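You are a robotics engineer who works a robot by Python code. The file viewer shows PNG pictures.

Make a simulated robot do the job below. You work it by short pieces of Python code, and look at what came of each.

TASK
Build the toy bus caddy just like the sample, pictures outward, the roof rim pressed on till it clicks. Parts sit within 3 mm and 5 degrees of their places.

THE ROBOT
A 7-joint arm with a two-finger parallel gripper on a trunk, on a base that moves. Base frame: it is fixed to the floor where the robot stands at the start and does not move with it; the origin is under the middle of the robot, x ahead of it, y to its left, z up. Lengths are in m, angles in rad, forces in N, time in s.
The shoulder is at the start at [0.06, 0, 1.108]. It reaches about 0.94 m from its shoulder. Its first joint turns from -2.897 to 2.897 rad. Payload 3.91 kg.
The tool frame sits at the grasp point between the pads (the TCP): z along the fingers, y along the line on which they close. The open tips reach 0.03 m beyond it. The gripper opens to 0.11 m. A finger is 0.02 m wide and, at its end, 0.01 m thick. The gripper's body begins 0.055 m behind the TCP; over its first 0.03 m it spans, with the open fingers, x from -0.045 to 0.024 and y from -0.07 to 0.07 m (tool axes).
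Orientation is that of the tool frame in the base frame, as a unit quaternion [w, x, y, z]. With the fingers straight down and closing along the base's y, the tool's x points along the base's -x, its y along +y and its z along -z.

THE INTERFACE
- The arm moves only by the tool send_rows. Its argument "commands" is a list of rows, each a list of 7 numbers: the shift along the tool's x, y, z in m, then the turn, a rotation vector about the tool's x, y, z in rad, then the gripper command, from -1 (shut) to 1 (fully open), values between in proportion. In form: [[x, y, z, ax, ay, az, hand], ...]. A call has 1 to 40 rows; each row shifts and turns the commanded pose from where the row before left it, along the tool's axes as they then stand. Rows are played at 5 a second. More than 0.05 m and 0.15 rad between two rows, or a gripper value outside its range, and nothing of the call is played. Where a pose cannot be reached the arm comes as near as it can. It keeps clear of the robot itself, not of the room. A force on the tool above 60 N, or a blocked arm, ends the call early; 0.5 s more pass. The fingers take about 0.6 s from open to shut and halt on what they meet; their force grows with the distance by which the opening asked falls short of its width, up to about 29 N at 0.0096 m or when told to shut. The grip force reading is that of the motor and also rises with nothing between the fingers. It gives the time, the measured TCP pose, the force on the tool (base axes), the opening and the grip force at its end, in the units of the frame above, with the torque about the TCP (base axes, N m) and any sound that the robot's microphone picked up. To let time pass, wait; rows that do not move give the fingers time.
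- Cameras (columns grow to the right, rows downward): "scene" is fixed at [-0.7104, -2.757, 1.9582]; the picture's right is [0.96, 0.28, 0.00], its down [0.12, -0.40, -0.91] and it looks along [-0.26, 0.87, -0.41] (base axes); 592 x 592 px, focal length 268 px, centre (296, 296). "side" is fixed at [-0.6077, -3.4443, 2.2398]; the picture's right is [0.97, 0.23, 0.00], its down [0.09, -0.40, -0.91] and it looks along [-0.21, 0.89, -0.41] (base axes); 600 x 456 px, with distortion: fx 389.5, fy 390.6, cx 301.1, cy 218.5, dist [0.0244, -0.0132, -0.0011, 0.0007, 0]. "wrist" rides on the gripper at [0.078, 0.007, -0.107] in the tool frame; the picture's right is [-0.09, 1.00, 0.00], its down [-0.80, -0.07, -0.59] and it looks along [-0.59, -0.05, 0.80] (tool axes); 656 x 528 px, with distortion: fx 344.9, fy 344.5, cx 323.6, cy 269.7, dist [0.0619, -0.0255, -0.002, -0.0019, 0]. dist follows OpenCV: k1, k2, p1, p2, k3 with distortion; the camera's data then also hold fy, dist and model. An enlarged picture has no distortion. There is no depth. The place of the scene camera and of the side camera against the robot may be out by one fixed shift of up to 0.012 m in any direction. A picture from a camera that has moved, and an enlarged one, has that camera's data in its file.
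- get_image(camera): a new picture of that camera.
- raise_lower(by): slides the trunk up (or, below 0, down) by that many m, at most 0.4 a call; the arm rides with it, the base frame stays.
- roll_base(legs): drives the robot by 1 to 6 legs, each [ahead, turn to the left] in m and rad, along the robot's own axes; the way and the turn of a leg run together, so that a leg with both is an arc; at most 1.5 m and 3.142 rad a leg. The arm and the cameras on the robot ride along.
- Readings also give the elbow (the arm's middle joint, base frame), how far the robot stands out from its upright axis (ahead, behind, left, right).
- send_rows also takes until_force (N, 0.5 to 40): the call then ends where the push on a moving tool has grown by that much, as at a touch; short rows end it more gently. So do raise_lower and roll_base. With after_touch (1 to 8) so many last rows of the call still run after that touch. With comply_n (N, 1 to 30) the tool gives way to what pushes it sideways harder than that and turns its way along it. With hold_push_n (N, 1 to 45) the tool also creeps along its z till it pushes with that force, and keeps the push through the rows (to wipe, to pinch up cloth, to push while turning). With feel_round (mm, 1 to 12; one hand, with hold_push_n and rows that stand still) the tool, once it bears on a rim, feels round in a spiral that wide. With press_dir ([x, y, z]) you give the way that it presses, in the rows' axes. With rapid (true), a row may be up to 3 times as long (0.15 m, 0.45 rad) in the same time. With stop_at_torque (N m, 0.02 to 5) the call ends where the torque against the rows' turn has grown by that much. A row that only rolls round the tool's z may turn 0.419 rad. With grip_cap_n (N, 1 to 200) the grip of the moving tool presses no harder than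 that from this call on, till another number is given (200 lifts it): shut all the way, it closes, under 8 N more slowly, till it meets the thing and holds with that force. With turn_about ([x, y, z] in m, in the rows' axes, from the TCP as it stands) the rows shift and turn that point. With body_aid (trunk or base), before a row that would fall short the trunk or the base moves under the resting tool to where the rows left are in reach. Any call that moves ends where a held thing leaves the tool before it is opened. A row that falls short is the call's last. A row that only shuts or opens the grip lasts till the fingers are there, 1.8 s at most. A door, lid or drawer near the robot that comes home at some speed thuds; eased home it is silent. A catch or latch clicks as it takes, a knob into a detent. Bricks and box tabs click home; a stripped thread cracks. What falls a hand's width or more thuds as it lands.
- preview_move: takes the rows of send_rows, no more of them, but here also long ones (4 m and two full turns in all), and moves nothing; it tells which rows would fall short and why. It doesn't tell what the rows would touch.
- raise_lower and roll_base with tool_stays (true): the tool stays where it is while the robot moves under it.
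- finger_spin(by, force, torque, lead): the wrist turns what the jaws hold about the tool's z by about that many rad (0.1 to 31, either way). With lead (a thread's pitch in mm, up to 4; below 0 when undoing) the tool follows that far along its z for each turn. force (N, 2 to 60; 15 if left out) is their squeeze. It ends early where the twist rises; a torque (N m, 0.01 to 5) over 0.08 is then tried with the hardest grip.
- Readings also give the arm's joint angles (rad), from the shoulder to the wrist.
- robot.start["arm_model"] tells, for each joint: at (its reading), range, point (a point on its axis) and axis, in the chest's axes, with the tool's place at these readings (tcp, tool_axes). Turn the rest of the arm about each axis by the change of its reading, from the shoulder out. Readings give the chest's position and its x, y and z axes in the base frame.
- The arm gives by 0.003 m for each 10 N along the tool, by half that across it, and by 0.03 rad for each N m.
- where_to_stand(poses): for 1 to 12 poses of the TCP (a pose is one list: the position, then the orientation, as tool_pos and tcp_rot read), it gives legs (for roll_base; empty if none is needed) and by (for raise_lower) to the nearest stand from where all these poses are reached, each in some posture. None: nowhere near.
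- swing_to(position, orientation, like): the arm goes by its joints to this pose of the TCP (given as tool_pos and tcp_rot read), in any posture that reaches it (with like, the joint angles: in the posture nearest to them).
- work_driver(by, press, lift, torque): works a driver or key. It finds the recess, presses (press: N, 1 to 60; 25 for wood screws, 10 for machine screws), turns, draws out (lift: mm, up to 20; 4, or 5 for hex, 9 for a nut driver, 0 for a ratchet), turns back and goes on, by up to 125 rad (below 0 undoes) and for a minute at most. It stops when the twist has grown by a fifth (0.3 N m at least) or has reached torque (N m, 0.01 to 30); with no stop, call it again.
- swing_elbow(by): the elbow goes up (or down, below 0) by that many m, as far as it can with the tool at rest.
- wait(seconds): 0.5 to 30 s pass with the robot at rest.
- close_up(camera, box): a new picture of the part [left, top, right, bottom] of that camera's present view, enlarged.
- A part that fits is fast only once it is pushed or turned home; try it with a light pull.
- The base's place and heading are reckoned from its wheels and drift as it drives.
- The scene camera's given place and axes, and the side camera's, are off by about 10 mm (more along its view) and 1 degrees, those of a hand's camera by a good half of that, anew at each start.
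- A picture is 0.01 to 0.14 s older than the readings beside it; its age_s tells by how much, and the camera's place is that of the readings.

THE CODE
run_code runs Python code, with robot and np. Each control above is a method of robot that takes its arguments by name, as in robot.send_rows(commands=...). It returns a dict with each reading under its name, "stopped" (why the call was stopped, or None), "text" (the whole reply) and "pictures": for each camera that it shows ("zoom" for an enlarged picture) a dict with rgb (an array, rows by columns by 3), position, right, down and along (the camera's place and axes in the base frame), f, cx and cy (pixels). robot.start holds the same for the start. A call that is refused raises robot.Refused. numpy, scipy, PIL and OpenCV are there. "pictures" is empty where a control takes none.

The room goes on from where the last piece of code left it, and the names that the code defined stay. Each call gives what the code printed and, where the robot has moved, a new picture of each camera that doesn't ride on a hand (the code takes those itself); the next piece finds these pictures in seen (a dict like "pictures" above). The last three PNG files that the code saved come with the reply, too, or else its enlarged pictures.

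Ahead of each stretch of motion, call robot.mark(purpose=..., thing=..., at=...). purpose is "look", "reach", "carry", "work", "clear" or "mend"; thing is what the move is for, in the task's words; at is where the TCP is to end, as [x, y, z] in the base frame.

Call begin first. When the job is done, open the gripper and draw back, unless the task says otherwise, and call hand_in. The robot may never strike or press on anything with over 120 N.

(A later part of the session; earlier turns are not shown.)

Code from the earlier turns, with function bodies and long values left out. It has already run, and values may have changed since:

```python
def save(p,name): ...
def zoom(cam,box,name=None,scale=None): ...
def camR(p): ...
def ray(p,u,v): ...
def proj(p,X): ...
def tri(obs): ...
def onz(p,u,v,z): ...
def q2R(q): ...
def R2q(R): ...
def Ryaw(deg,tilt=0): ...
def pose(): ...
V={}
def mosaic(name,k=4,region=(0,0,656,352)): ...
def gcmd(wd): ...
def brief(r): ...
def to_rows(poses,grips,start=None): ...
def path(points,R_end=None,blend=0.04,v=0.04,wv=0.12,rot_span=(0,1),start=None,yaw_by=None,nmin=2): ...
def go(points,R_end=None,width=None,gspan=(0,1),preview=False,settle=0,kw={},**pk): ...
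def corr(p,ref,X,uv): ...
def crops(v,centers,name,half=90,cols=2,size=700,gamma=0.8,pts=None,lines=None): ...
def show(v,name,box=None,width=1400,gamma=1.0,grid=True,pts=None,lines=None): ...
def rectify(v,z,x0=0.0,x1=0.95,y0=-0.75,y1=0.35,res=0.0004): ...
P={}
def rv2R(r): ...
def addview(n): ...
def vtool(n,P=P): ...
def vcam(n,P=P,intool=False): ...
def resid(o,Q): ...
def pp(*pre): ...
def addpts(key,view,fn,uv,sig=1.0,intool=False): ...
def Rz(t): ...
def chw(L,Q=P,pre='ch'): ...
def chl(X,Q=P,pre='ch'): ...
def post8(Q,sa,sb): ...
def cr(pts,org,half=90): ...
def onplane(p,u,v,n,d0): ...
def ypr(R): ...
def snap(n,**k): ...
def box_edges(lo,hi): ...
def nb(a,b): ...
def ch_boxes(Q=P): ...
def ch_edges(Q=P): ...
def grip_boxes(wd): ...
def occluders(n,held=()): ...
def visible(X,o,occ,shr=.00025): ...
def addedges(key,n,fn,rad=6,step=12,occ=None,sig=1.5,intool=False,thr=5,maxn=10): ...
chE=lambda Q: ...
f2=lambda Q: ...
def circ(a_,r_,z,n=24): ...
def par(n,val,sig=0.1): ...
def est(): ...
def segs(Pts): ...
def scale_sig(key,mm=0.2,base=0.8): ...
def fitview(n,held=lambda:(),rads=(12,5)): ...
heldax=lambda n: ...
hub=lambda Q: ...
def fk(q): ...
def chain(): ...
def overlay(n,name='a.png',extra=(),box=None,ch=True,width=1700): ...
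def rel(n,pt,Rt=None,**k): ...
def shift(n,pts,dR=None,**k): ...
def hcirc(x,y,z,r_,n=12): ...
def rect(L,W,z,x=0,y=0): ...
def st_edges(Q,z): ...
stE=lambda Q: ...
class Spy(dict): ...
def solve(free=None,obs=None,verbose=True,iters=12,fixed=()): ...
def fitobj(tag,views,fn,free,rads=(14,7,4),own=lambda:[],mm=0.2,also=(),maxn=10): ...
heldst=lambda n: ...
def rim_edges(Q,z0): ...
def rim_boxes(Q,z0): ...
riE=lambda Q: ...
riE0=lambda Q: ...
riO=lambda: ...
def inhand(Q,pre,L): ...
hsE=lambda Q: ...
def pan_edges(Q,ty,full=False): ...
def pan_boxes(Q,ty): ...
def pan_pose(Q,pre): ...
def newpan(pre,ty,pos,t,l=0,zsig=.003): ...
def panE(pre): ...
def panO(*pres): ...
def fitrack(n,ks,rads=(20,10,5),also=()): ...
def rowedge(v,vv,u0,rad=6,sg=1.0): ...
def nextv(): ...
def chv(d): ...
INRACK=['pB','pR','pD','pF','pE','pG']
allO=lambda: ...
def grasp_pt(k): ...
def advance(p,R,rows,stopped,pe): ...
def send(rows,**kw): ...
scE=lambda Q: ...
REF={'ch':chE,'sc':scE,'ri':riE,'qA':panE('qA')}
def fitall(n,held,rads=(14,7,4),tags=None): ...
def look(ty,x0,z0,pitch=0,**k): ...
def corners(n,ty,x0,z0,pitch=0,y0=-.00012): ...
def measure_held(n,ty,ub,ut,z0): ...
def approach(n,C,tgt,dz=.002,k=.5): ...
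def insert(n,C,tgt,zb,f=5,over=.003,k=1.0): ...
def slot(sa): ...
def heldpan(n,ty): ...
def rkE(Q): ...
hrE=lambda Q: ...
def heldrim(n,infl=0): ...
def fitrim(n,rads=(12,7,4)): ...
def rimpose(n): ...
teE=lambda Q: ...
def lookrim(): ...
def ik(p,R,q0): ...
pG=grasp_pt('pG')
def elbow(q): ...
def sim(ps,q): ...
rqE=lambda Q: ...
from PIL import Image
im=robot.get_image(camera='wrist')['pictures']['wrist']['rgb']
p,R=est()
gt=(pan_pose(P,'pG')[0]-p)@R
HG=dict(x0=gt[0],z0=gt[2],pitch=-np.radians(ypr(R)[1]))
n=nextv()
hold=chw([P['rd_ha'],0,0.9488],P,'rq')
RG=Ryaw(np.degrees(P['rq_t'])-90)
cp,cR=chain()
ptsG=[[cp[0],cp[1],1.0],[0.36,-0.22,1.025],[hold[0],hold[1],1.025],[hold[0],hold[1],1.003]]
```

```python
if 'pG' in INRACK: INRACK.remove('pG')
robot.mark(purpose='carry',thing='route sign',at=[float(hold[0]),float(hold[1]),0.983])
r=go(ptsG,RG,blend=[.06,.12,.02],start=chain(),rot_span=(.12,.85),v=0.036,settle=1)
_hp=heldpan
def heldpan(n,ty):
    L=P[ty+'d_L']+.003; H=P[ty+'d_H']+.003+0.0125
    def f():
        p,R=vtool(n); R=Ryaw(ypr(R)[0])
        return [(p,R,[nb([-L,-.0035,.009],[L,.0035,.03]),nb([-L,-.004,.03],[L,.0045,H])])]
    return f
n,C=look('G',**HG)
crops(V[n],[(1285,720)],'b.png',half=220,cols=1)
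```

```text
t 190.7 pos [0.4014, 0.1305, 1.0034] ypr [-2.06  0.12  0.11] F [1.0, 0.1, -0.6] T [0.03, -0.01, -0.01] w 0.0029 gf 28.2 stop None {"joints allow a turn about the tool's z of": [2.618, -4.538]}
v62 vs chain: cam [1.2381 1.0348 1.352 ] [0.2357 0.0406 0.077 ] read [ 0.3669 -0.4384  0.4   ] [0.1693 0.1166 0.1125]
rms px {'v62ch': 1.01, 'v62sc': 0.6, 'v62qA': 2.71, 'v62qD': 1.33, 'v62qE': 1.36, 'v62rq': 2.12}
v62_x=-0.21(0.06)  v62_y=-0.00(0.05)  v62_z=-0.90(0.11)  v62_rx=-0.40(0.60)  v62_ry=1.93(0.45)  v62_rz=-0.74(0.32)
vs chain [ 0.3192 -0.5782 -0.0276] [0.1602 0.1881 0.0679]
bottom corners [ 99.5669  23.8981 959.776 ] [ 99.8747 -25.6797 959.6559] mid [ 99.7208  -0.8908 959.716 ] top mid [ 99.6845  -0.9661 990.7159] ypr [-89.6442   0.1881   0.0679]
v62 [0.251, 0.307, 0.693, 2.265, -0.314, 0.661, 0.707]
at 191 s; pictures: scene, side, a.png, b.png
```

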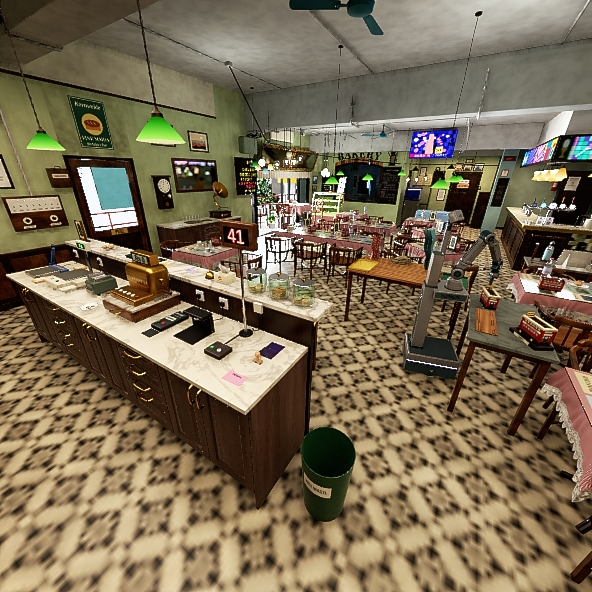

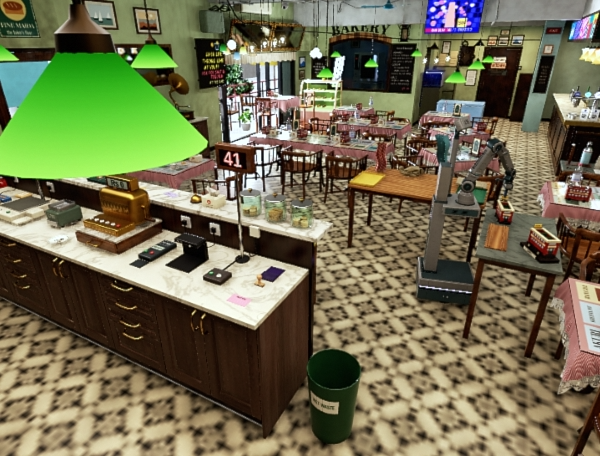

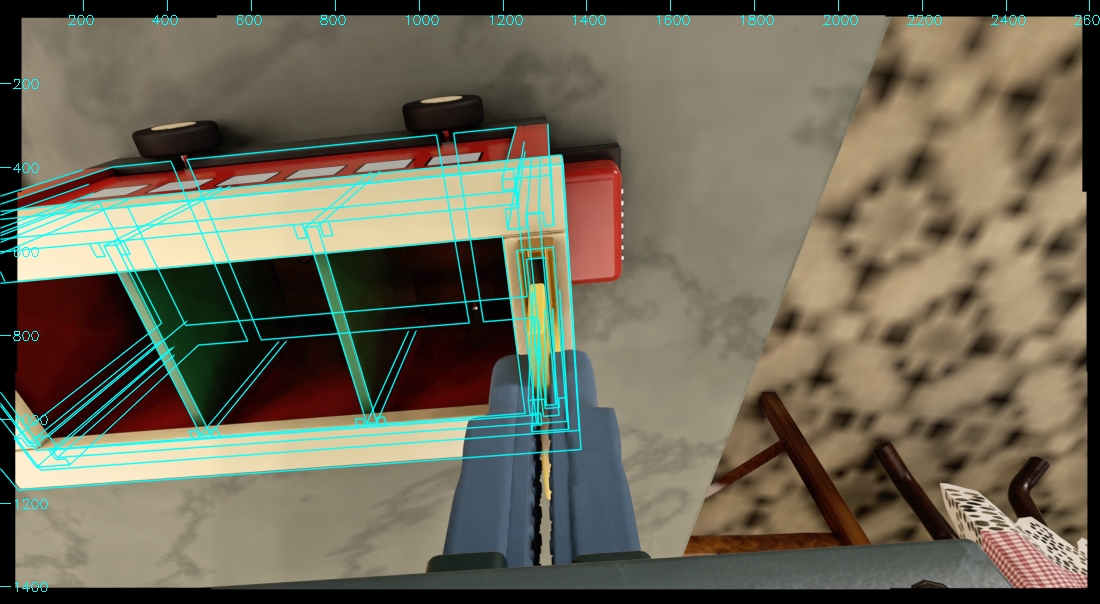

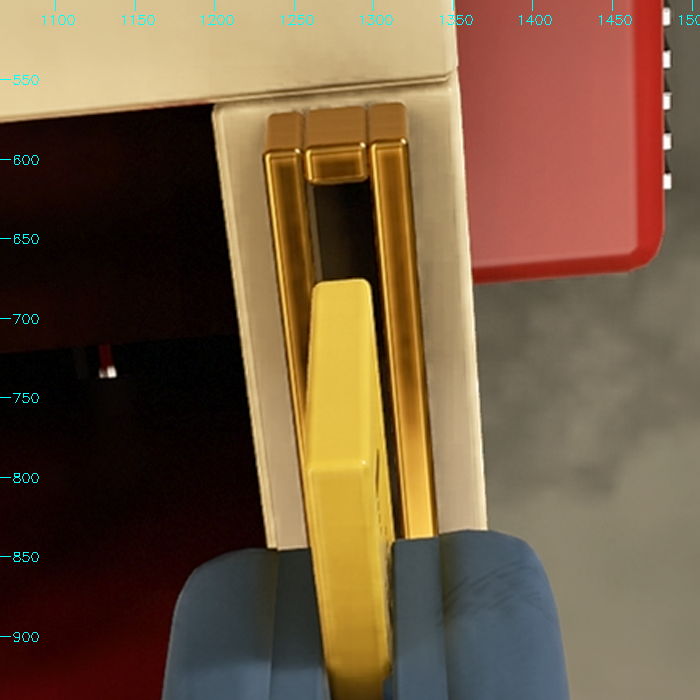

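```python
cam=vcam(n)
print(proj(cam,chw(C,P)))
s=np.array([chw([P['rd_ha']+da,P['rd_hl'],0.9488],P,'rq') for da in(-P['rd_hi'],0,P['rd_hi'])]); print(proj(cam,s))
for H in (.029,.030,.031,.032):
    p,R=vtool(n); X=p+R@[P['Gd_L']+HG['x0'],-.00012,HG['z0']+H]; print(H,proj(cam,X[None]))
crops(V[n],[(1280,645),(1280,790)],'b.png',half=60,cols=2)
```

```text
[[1279.918   669.8387]
 [1316.865  1033.7066]
 [1276.6889  789.4378]
 [1320.0453 1188.1535]]
[[1254.9733  617.1952]
 [1277.1179  615.1894]
 [1299.3011  613.1801]]
0.029 [[1279.7173  676.224 ]]
0.03 [[1279.8053  672.932 ]]
0.031 [[1279.8925  669.6743]]
0.032 [[1279.9787  666.4506]]
at 191 s; pictures: b.png
```

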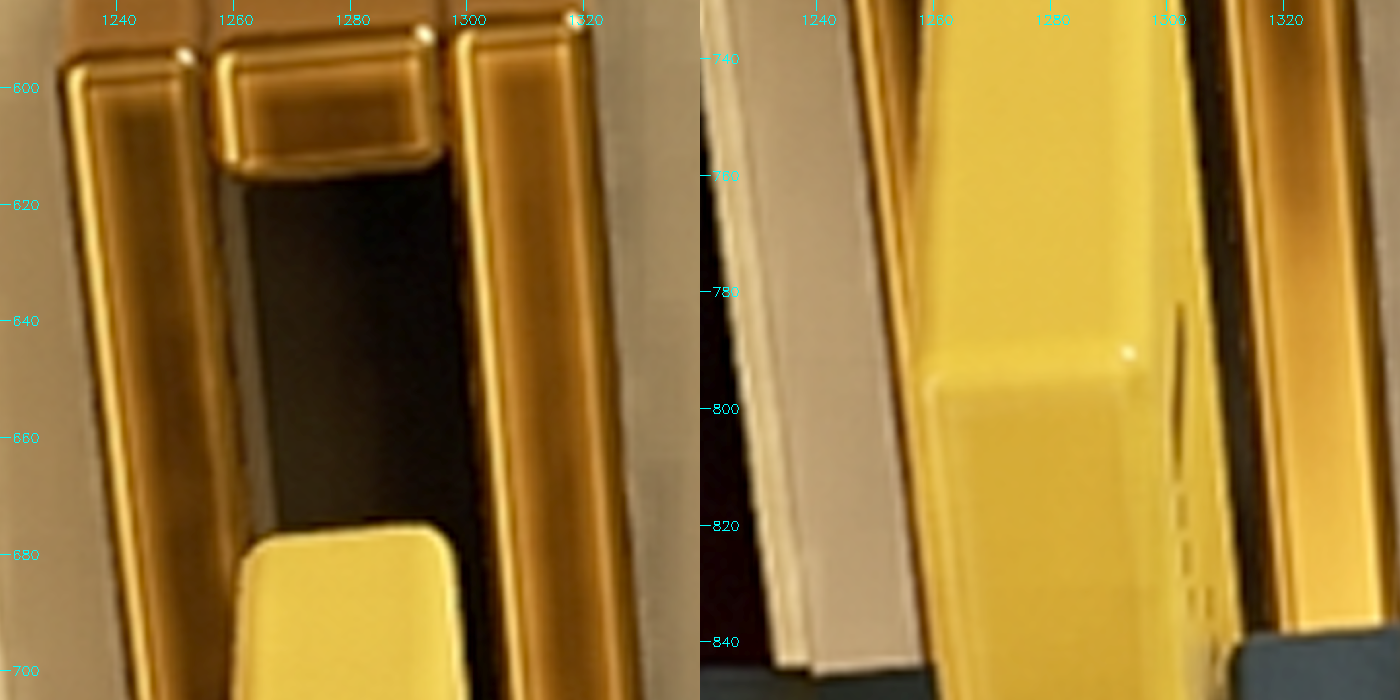

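```python
P['Gd_H']=0.030
C=corners(n,'G',**HG)
tg=chl(hold)
r=approach(n,C,[tg[0],tg[1],0.9488],k=0)
n,C=look('G',**HG)
crops(V[n],[(1280,700)],'b.png',half=110,cols=1)
```

```text
bottom corners [ 99.5657  23.8957 960.776 ] [ 99.8735 -25.6821 960.6559] mid [ 99.7196  -0.8932 960.716 ] top mid [ 99.6845  -0.9661 990.7159] ypr [-89.6442   0.1881   0.0679]
move [-0.253   1.1775 -9.916 ]
t 192.1 pos [0.4, 0.1291, 0.9933] ypr [-2.06  0.12  0.11] F [-0.5, -1.0, 0.3] T [-0.02, 0.01, -0.01] w 0.0029 gf 28.9 stop None {"joints allow a turn about the tool's z of": [3.665, -4.538]}
v63 vs chain: cam [-0.3024 -0.22    1.5637] [0.2157 0.1101 0.165 ] read [ 0.154  -1.6355  0.216 ] [0.1693 0.1166 0.1125]
rms px {'v63ch': 1.06, 'v63sc': 0.99, 'v63qA': 2.54, 'v63qD': 1.54, 'v63qE': 1.0, 'v63rq': 1.94}
v63_x=-0.06(0.06)  v63_y=0.10(0.05)  v63_z=-1.03(0.10)  v63_rx=-0.47(0.61)  v63_ry=1.77(0.47)  v63_rz=-0.94(0.35)
vs chain [-0.8308  0.0972 -0.1399] [0.1387 0.2138 0.1083]
bottom corners [ 98.2015  25.7677 950.7586] [ 98.4907 -23.8102 950.6162] mid [ 98.3461   0.9788 950.6874] top mid [ 98.2899   0.8923 980.6872] ypr [-89.6657   0.2138   0.1083]
v63 [0.234, 0.325, 0.674, 2.279, -0.339, 0.634, 0.728]
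at 192 s; pictures: scene, side, a.png, b.png
```

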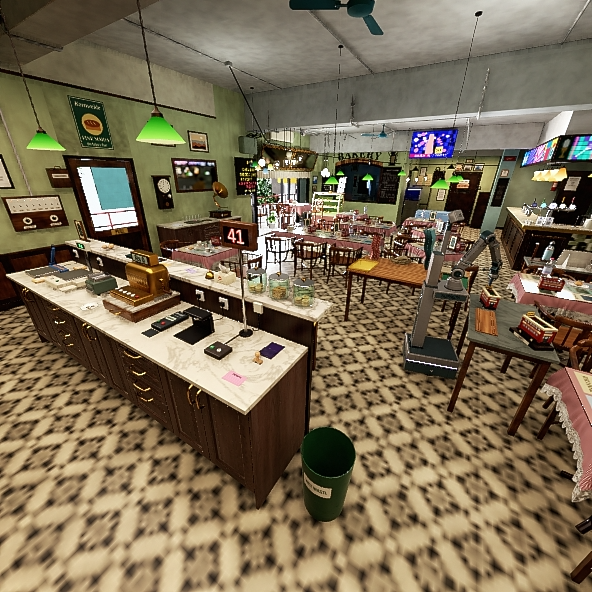

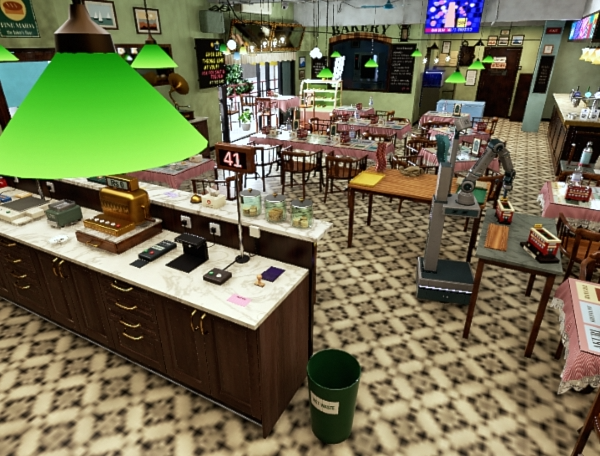

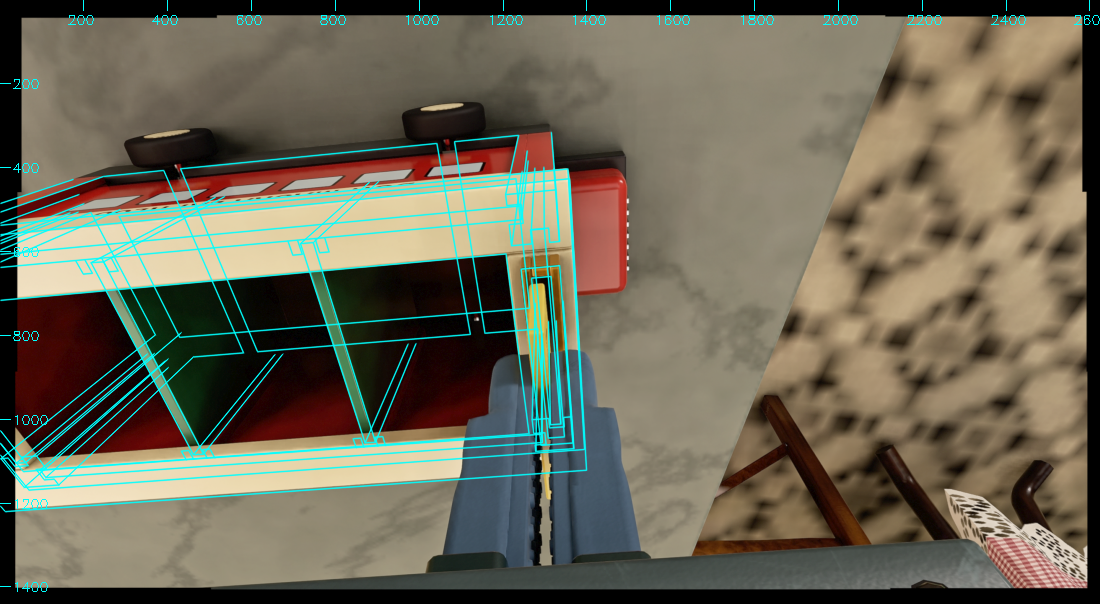

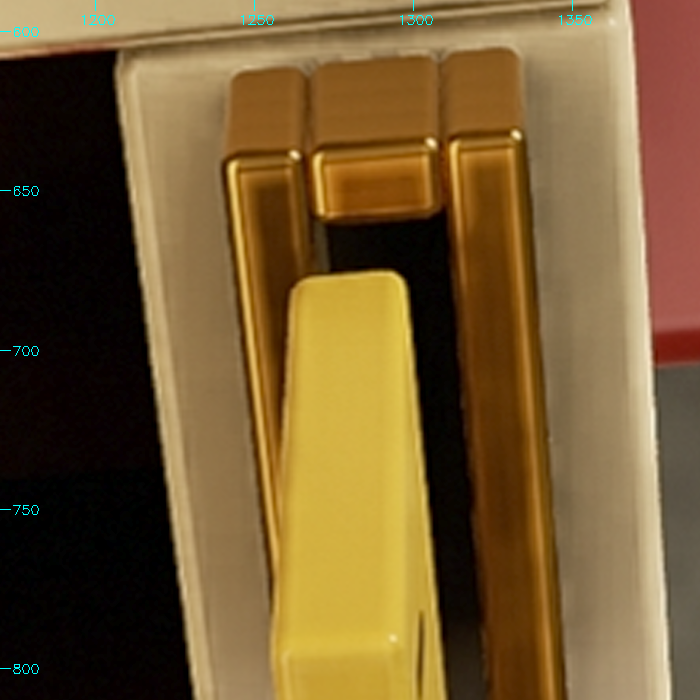

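```python
r=insert(n,C,tg[:2],0.9396,f=4,k=0.8,over=.002)
n,C=look('G',**HG)
crops(V[n],[(1280,720)],'b.png',half=130,cols=1)
```

```text
corr [ 0.8964 -0.5556  0.    ] depth 0.013087420548480331
t 194.2 pos [0.3997, 0.1324, 0.9823] ypr [-2.06  0.12  0.11] F [-0.7, -0.7, 0.3] T [0.0, 0.0, -0.05] w 0.0029 gf 28.5 stop stopped in row 8: the force on the tool changed by as much as was asked; the commanded pose now lies on the row's line, as far along as the tool got {"joints allow a turn about the tool's z of": [3.665, -4.538], 'stopped in row 8': "the force on the tool changed by as much as was asked; the commanded pose now lies on the row's line, as far along as the tool got"}
v64 vs chain: cam [-0.6461 -0.1376 -0.4937] [0.1118 0.0712 0.0573] read [-0.739   0.7924  0.4937] [0.1693 0.1166 0.1125]
rms px {'v64ch': 1.16, 'v64sc': 1.07, 'v64qA': 2.36, 'v64qD': 1.48, 'v64qE': 1.04, 'v64rq': 1.86}
v64_x=0.77(0.06)  v64_y=-0.66(0.04)  v64_z=-0.80(0.10)  v64_rx=-0.29(0.55)  v64_ry=1.50(0.47)  v64_rz=-0.27(0.37)
vs chain [-0.3326 -0.0944 -0.8003] [0.125  0.1795 0.0653]
bottom corners [ 99.5704  24.995  938.8059] [ 99.8478 -24.5829 938.6933] mid [ 99.7091   0.2061 938.7496] top mid [ 99.6752   0.1377 968.7495] ypr [-89.6794   0.1795   0.0653]
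v64 [0.204, 0.354, 0.648, 2.285, -0.374, 0.604, 0.763]
at 194 s; pictures: scene, side, a.png, b.png
```

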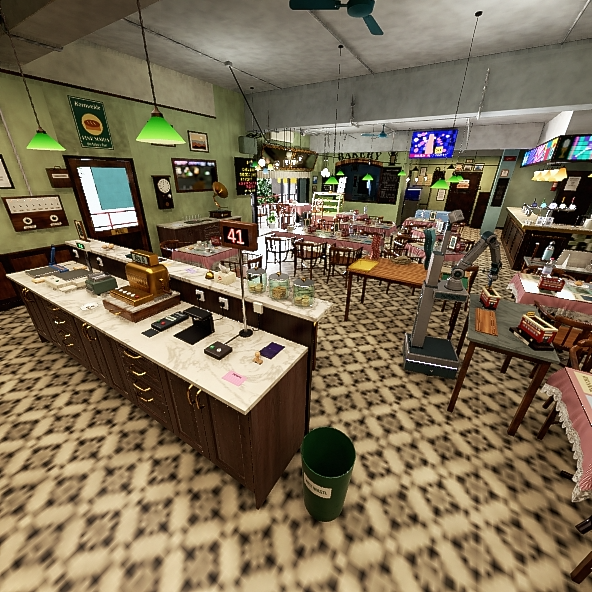

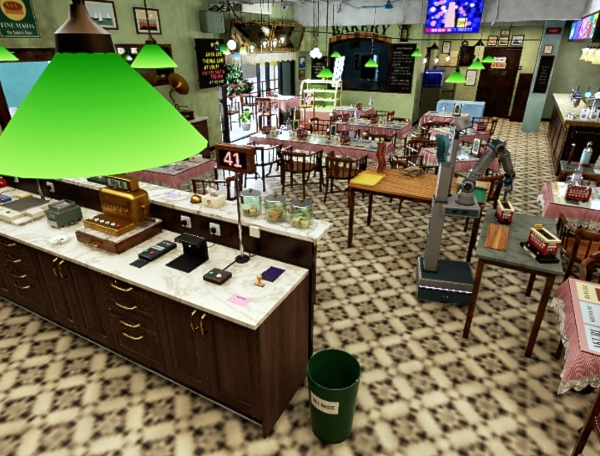

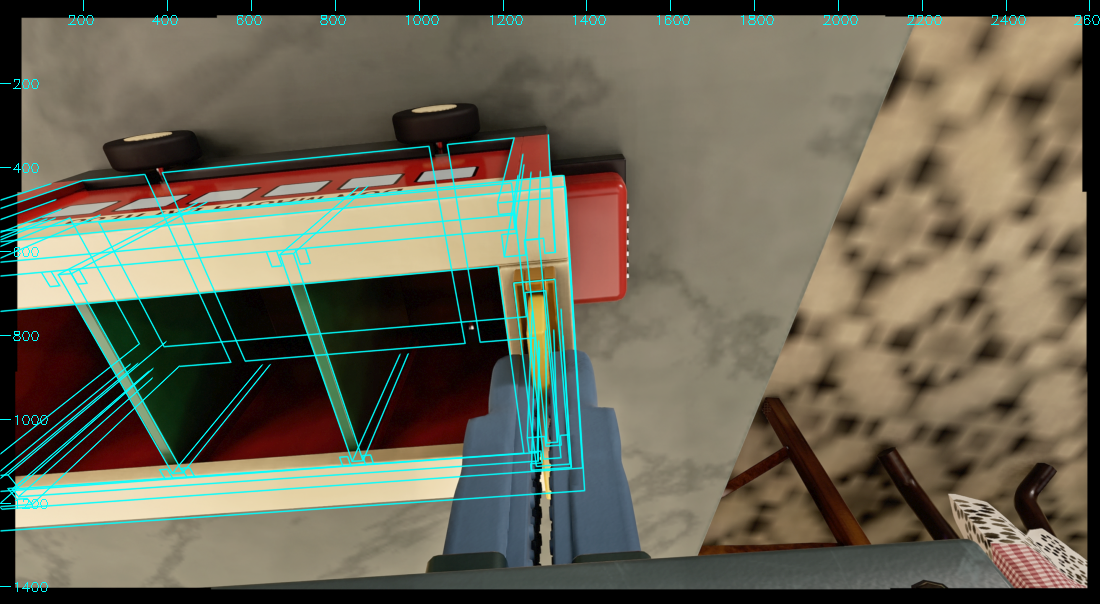

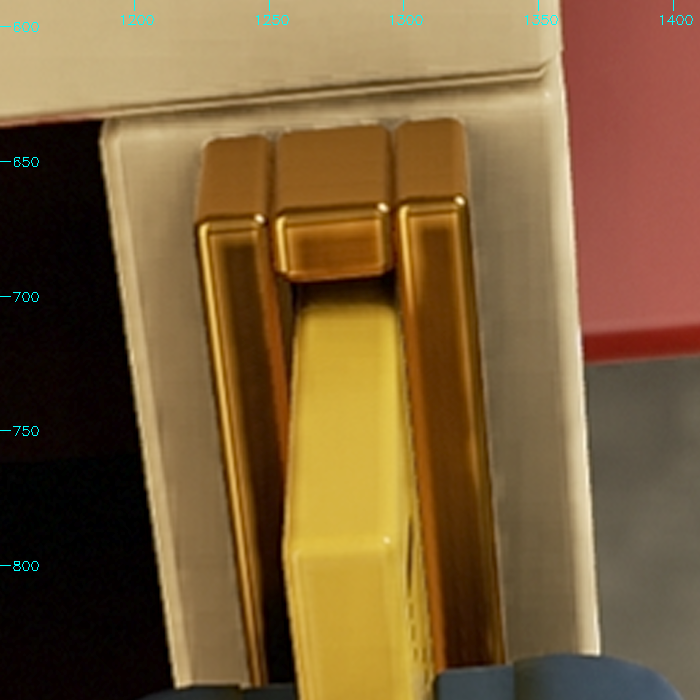

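```python
cp,cR=chain()
endp=[0.335,0.085,1.13]
ptsC=[[cp[0],cp[1],cp[2]+0.075],endp]
go(ptsC,cR,start=chain(),blend=.035,preview=True)
robot.mark(purpose='clear',thing='route sign',at=endp)
r=send([[0,0,0,0,0,0,gcmd(0.022)]])
r=go(ptsC,cR,start=chain(),blend=.035,v=0.022,width=0.11,gspan=(0.0,0.9),settle=1)
n=nextv(); v=snap(n)
Image.fromarray(V[n]['rgb']).resize((1500,int(1500*V[n]['rgb'].shape[0]/V[n]['rgb'].shape[1])),Image.LANCZOS).save('a.png')
zoom('scene',[470,275,560,360],'z1.png',2)
zoom('side',[480,190,570,270],'z2.png',2)
```

```text
6 every row is in reach
t 194.5 pos [0.3997, 0.1325, 0.9822] ypr [-2.06  0.12  0.11] F [-0.1, 0.2, 0.1] T [-0.02, 0.02, -0.04] w 0.022 gf 0.1 stop None {'mean force': [-0.07, -0.2, 0.3], "joints allow a turn about the tool's z of": [3.665, -4.538]}
t 197.0 pos [0.3343, 0.0852, 1.13] ypr [-1.95  0.12  0.11] F [1.6, 0.0, 0.5] T [-0.01, 0.01, 0.04] w 0.1101 gf 0.0 stop None {"joints allow a turn about the tool's z of": [4.014, -3.316]}
v65 vs chain: cam [ 0.9593 -1.0361  0.4634] [0.3081 0.1062 0.0707] read [-0.7  0.2  0. ] [0.2838 0.1165 0.1126]
at 197 s; pictures: scene, side, a.png, z1.png, z2.png
```

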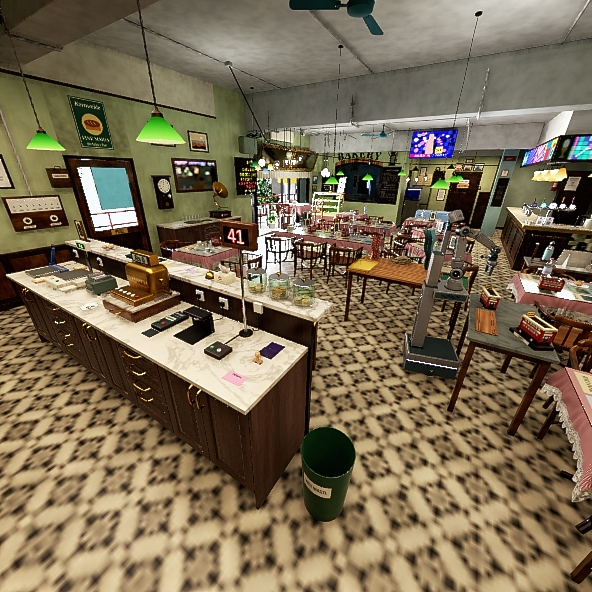

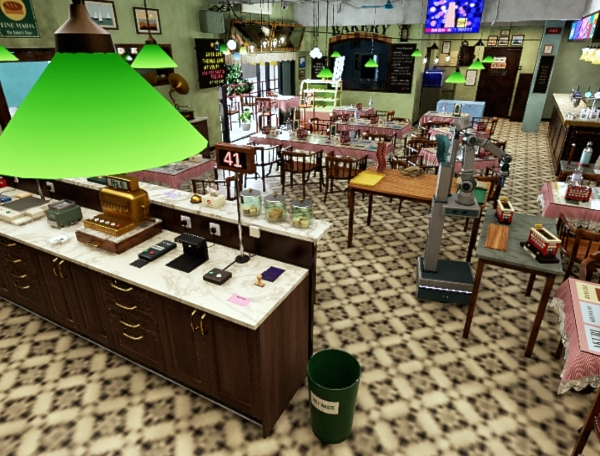

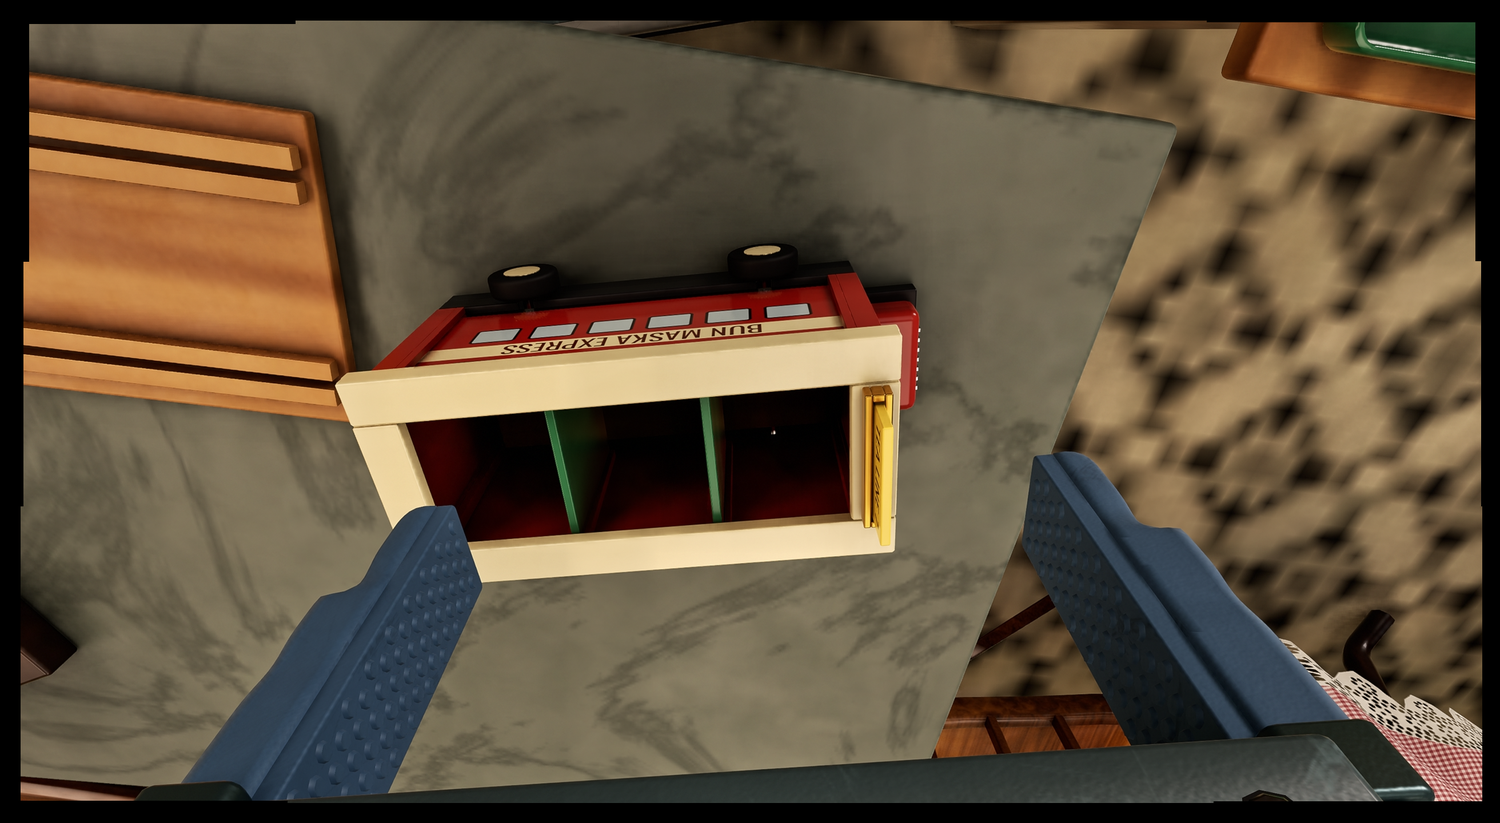

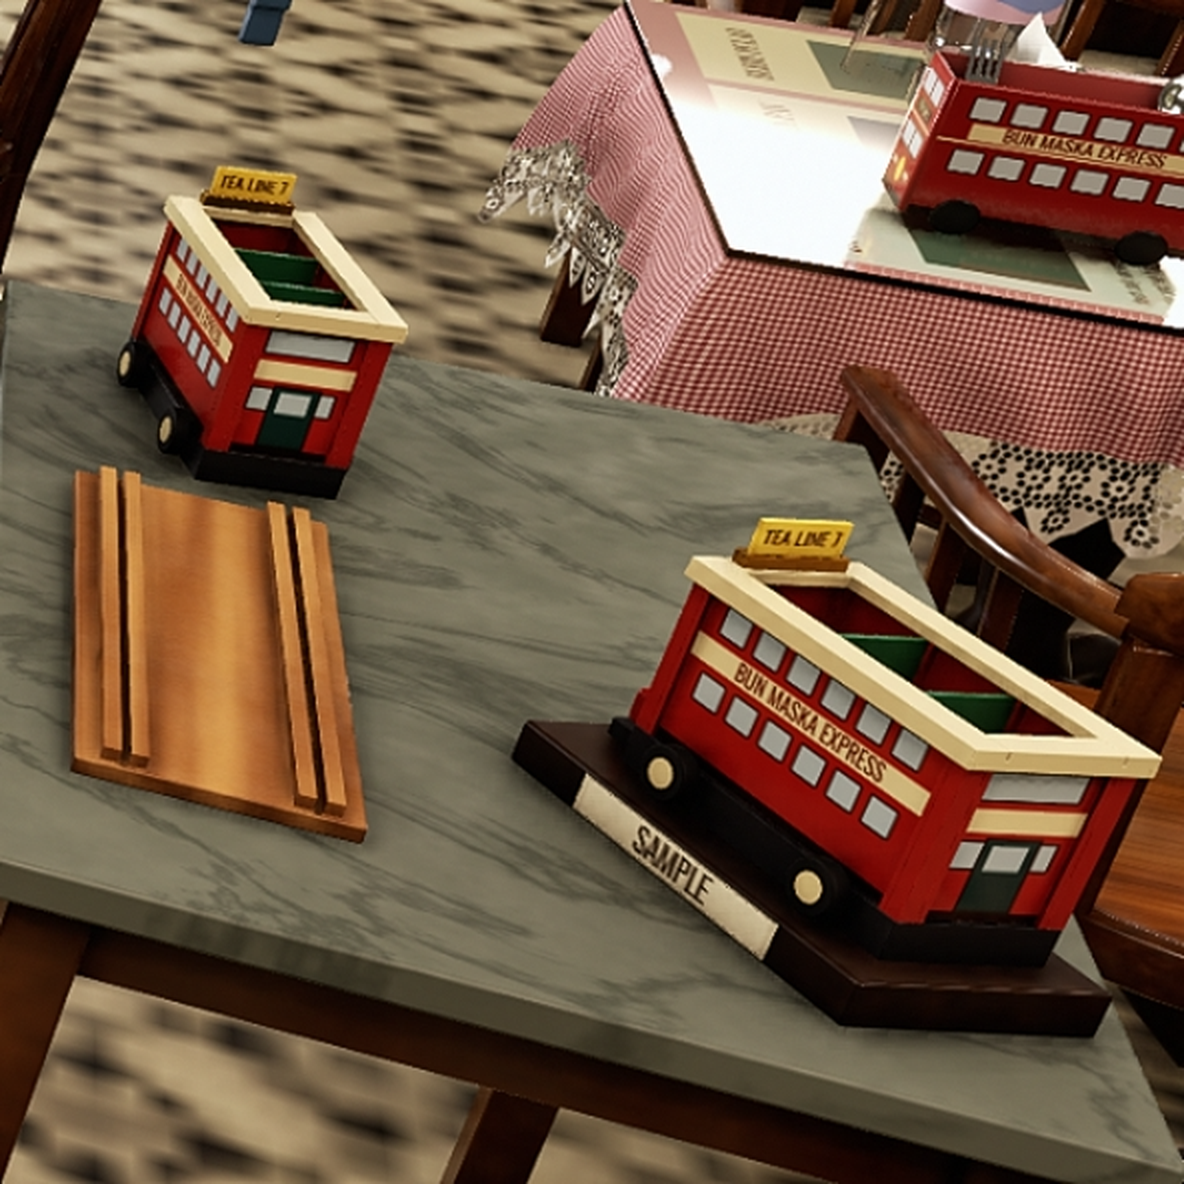

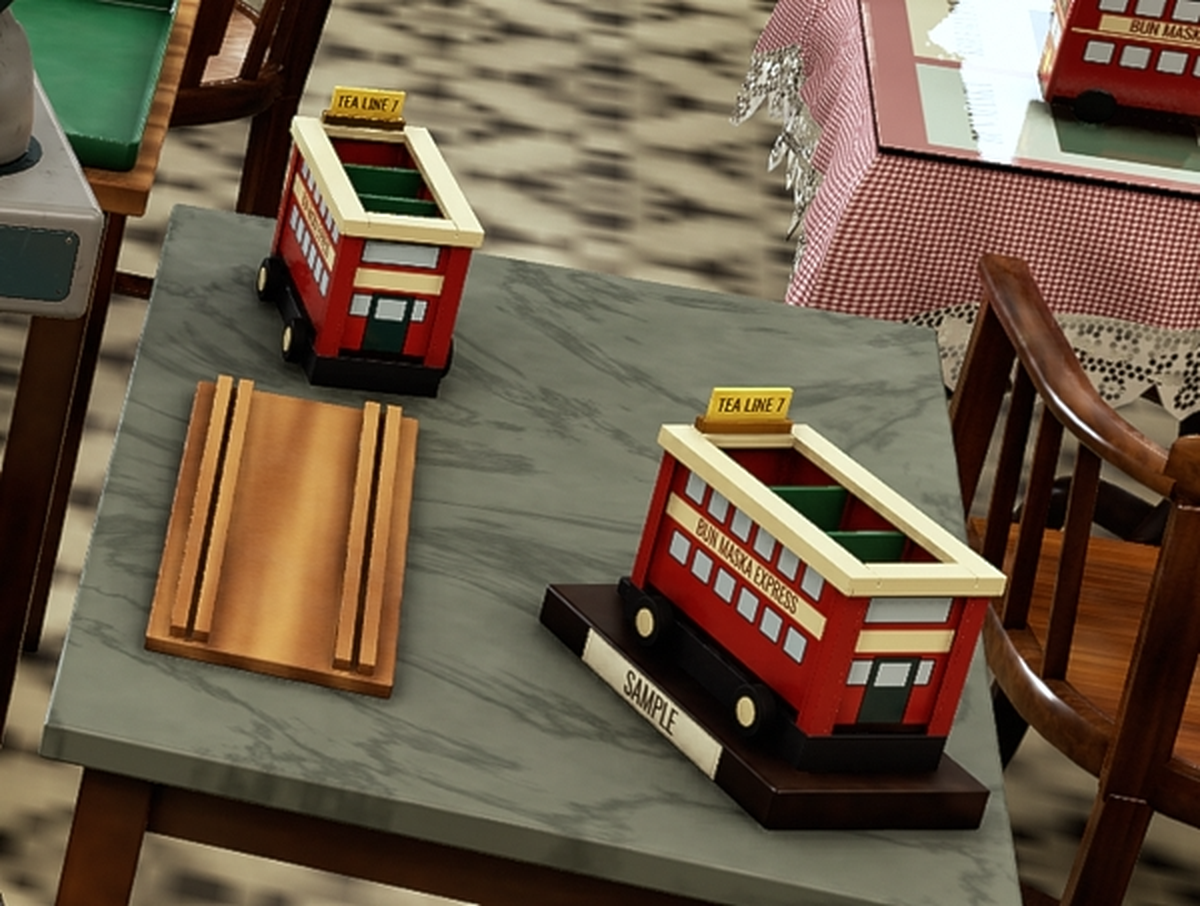

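```python
def sg():
    return [(chw([P['rd_ha'],0,0.9396],P,'rq'),Rz(P['rq_t']),[nb([-.005,-.028,0],[.005,.028,.034])])]
fitall(n,sg,rads=(8,5,4))
cam=vcam(n)
pts=np.array([chw([P['rd_ha']+da,db,z],P,'rq') for z in (0.9692,) for db in (.0249,-.0249) for da in(-.002,.002)])
uv=proj(cam,pts); print(uv)
hp=np.array([chw([P['rd_ha']+da,db,0.9488],P,'rq') for db in (P['rd_hL'],-P['rd_hL']) for da in(-P['rd_ho'],P['rd_ho'])]); uh=proj(cam,hp); print(uh)
import cv2
u0,v0=int(uv[:,0].mean()-90),int(uv[:,1].mean()-175); S=4
im=cv2.resize(V[n]['rgb'][v0:v0+330,u0:u0+160],None,fx=S,fy=S,interpolation=cv2.INTER_CUBIC)
for u,w in np.vstack([uv,uh]): cv2.circle(im,(int((u-u0)*S),int((w-v0)*S)),3,(0,0,255),-1)
Image.fromarray(im).save('b.png')
overlay(n,extra=np.vstack([f(P) for t,f in REF.items() if t!='ch']),width=1400)
```

```text
rms px {'v65ch': 0.99, 'v65sc': 1.14, 'v65qD': 1.04, 'v65qE': 0.33, 'v65qF': 2.41, 'v65rk': 0.5, 'v65te': 1.59, 'v65rq': 1.23}
v65_x=-0.28(0.12)  v65_y=-0.03(0.11)  v65_z=-0.63(0.09)  v65_rx=0.32(0.42)  v65_ry=-0.90(0.42)  v65_rz=-0.34(0.19)
vs chain [-0.4526  0.1323 -0.4031] [0.2767 0.0605 0.1118]
[[1541.8517  746.5516]
 [1561.4595  744.9251]
 [1537.6588  953.4234]
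 [1555.4007  952.0895]]
[[1513.9465  692.4466]
 [1561.7609  688.3787]
 [1512.2632  923.7076]
 [1555.1145  920.4347]]
at 197 s; pictures: b.png, a.png
```

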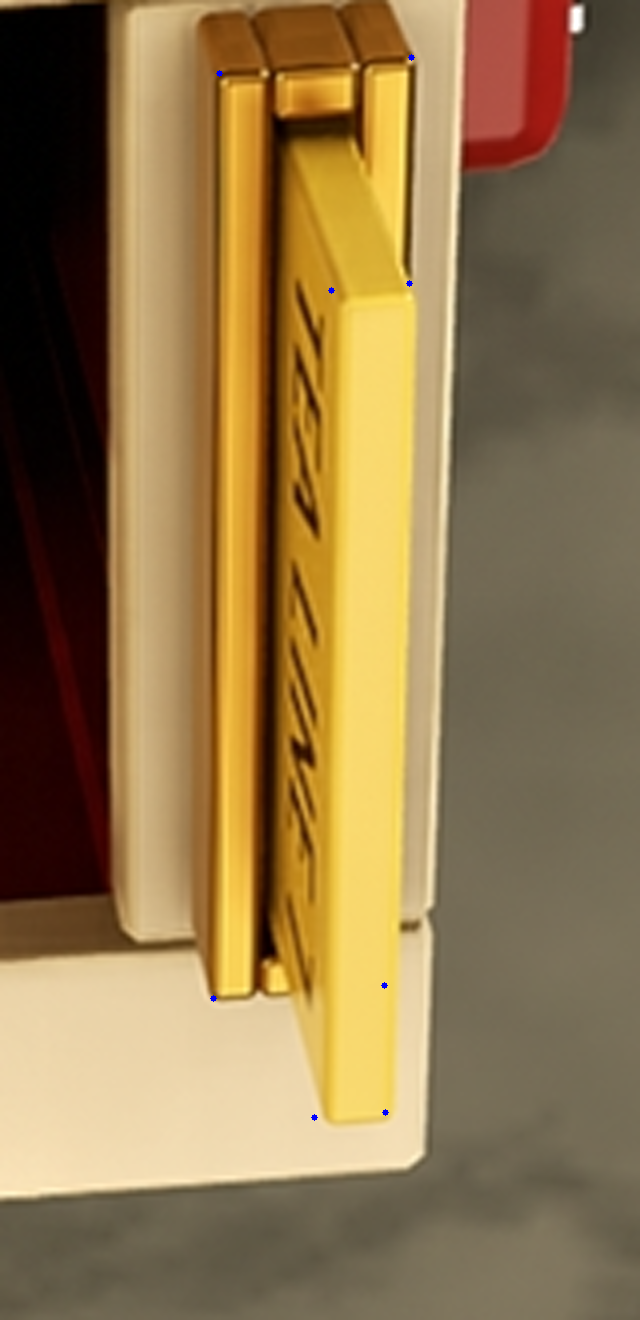

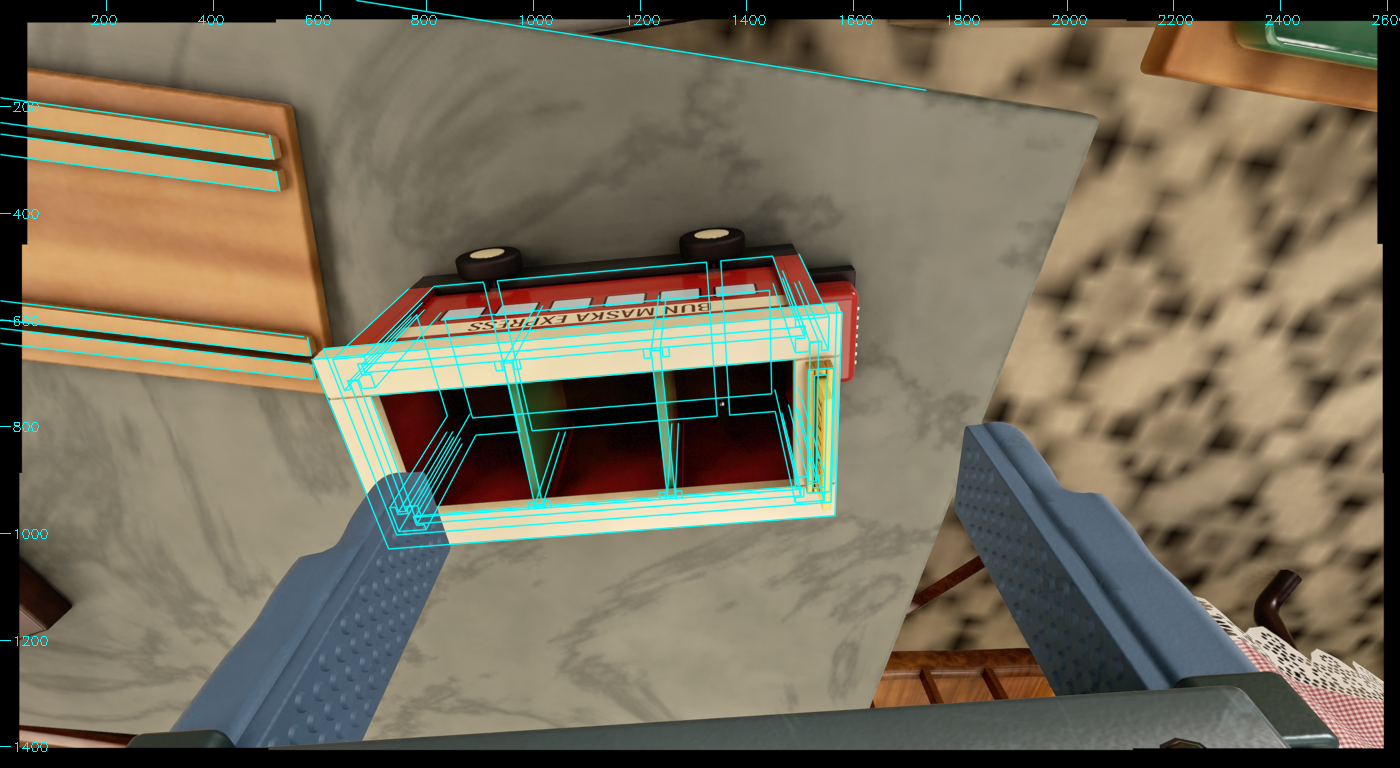

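Request:
hand_in()

```text
Handed in.
```

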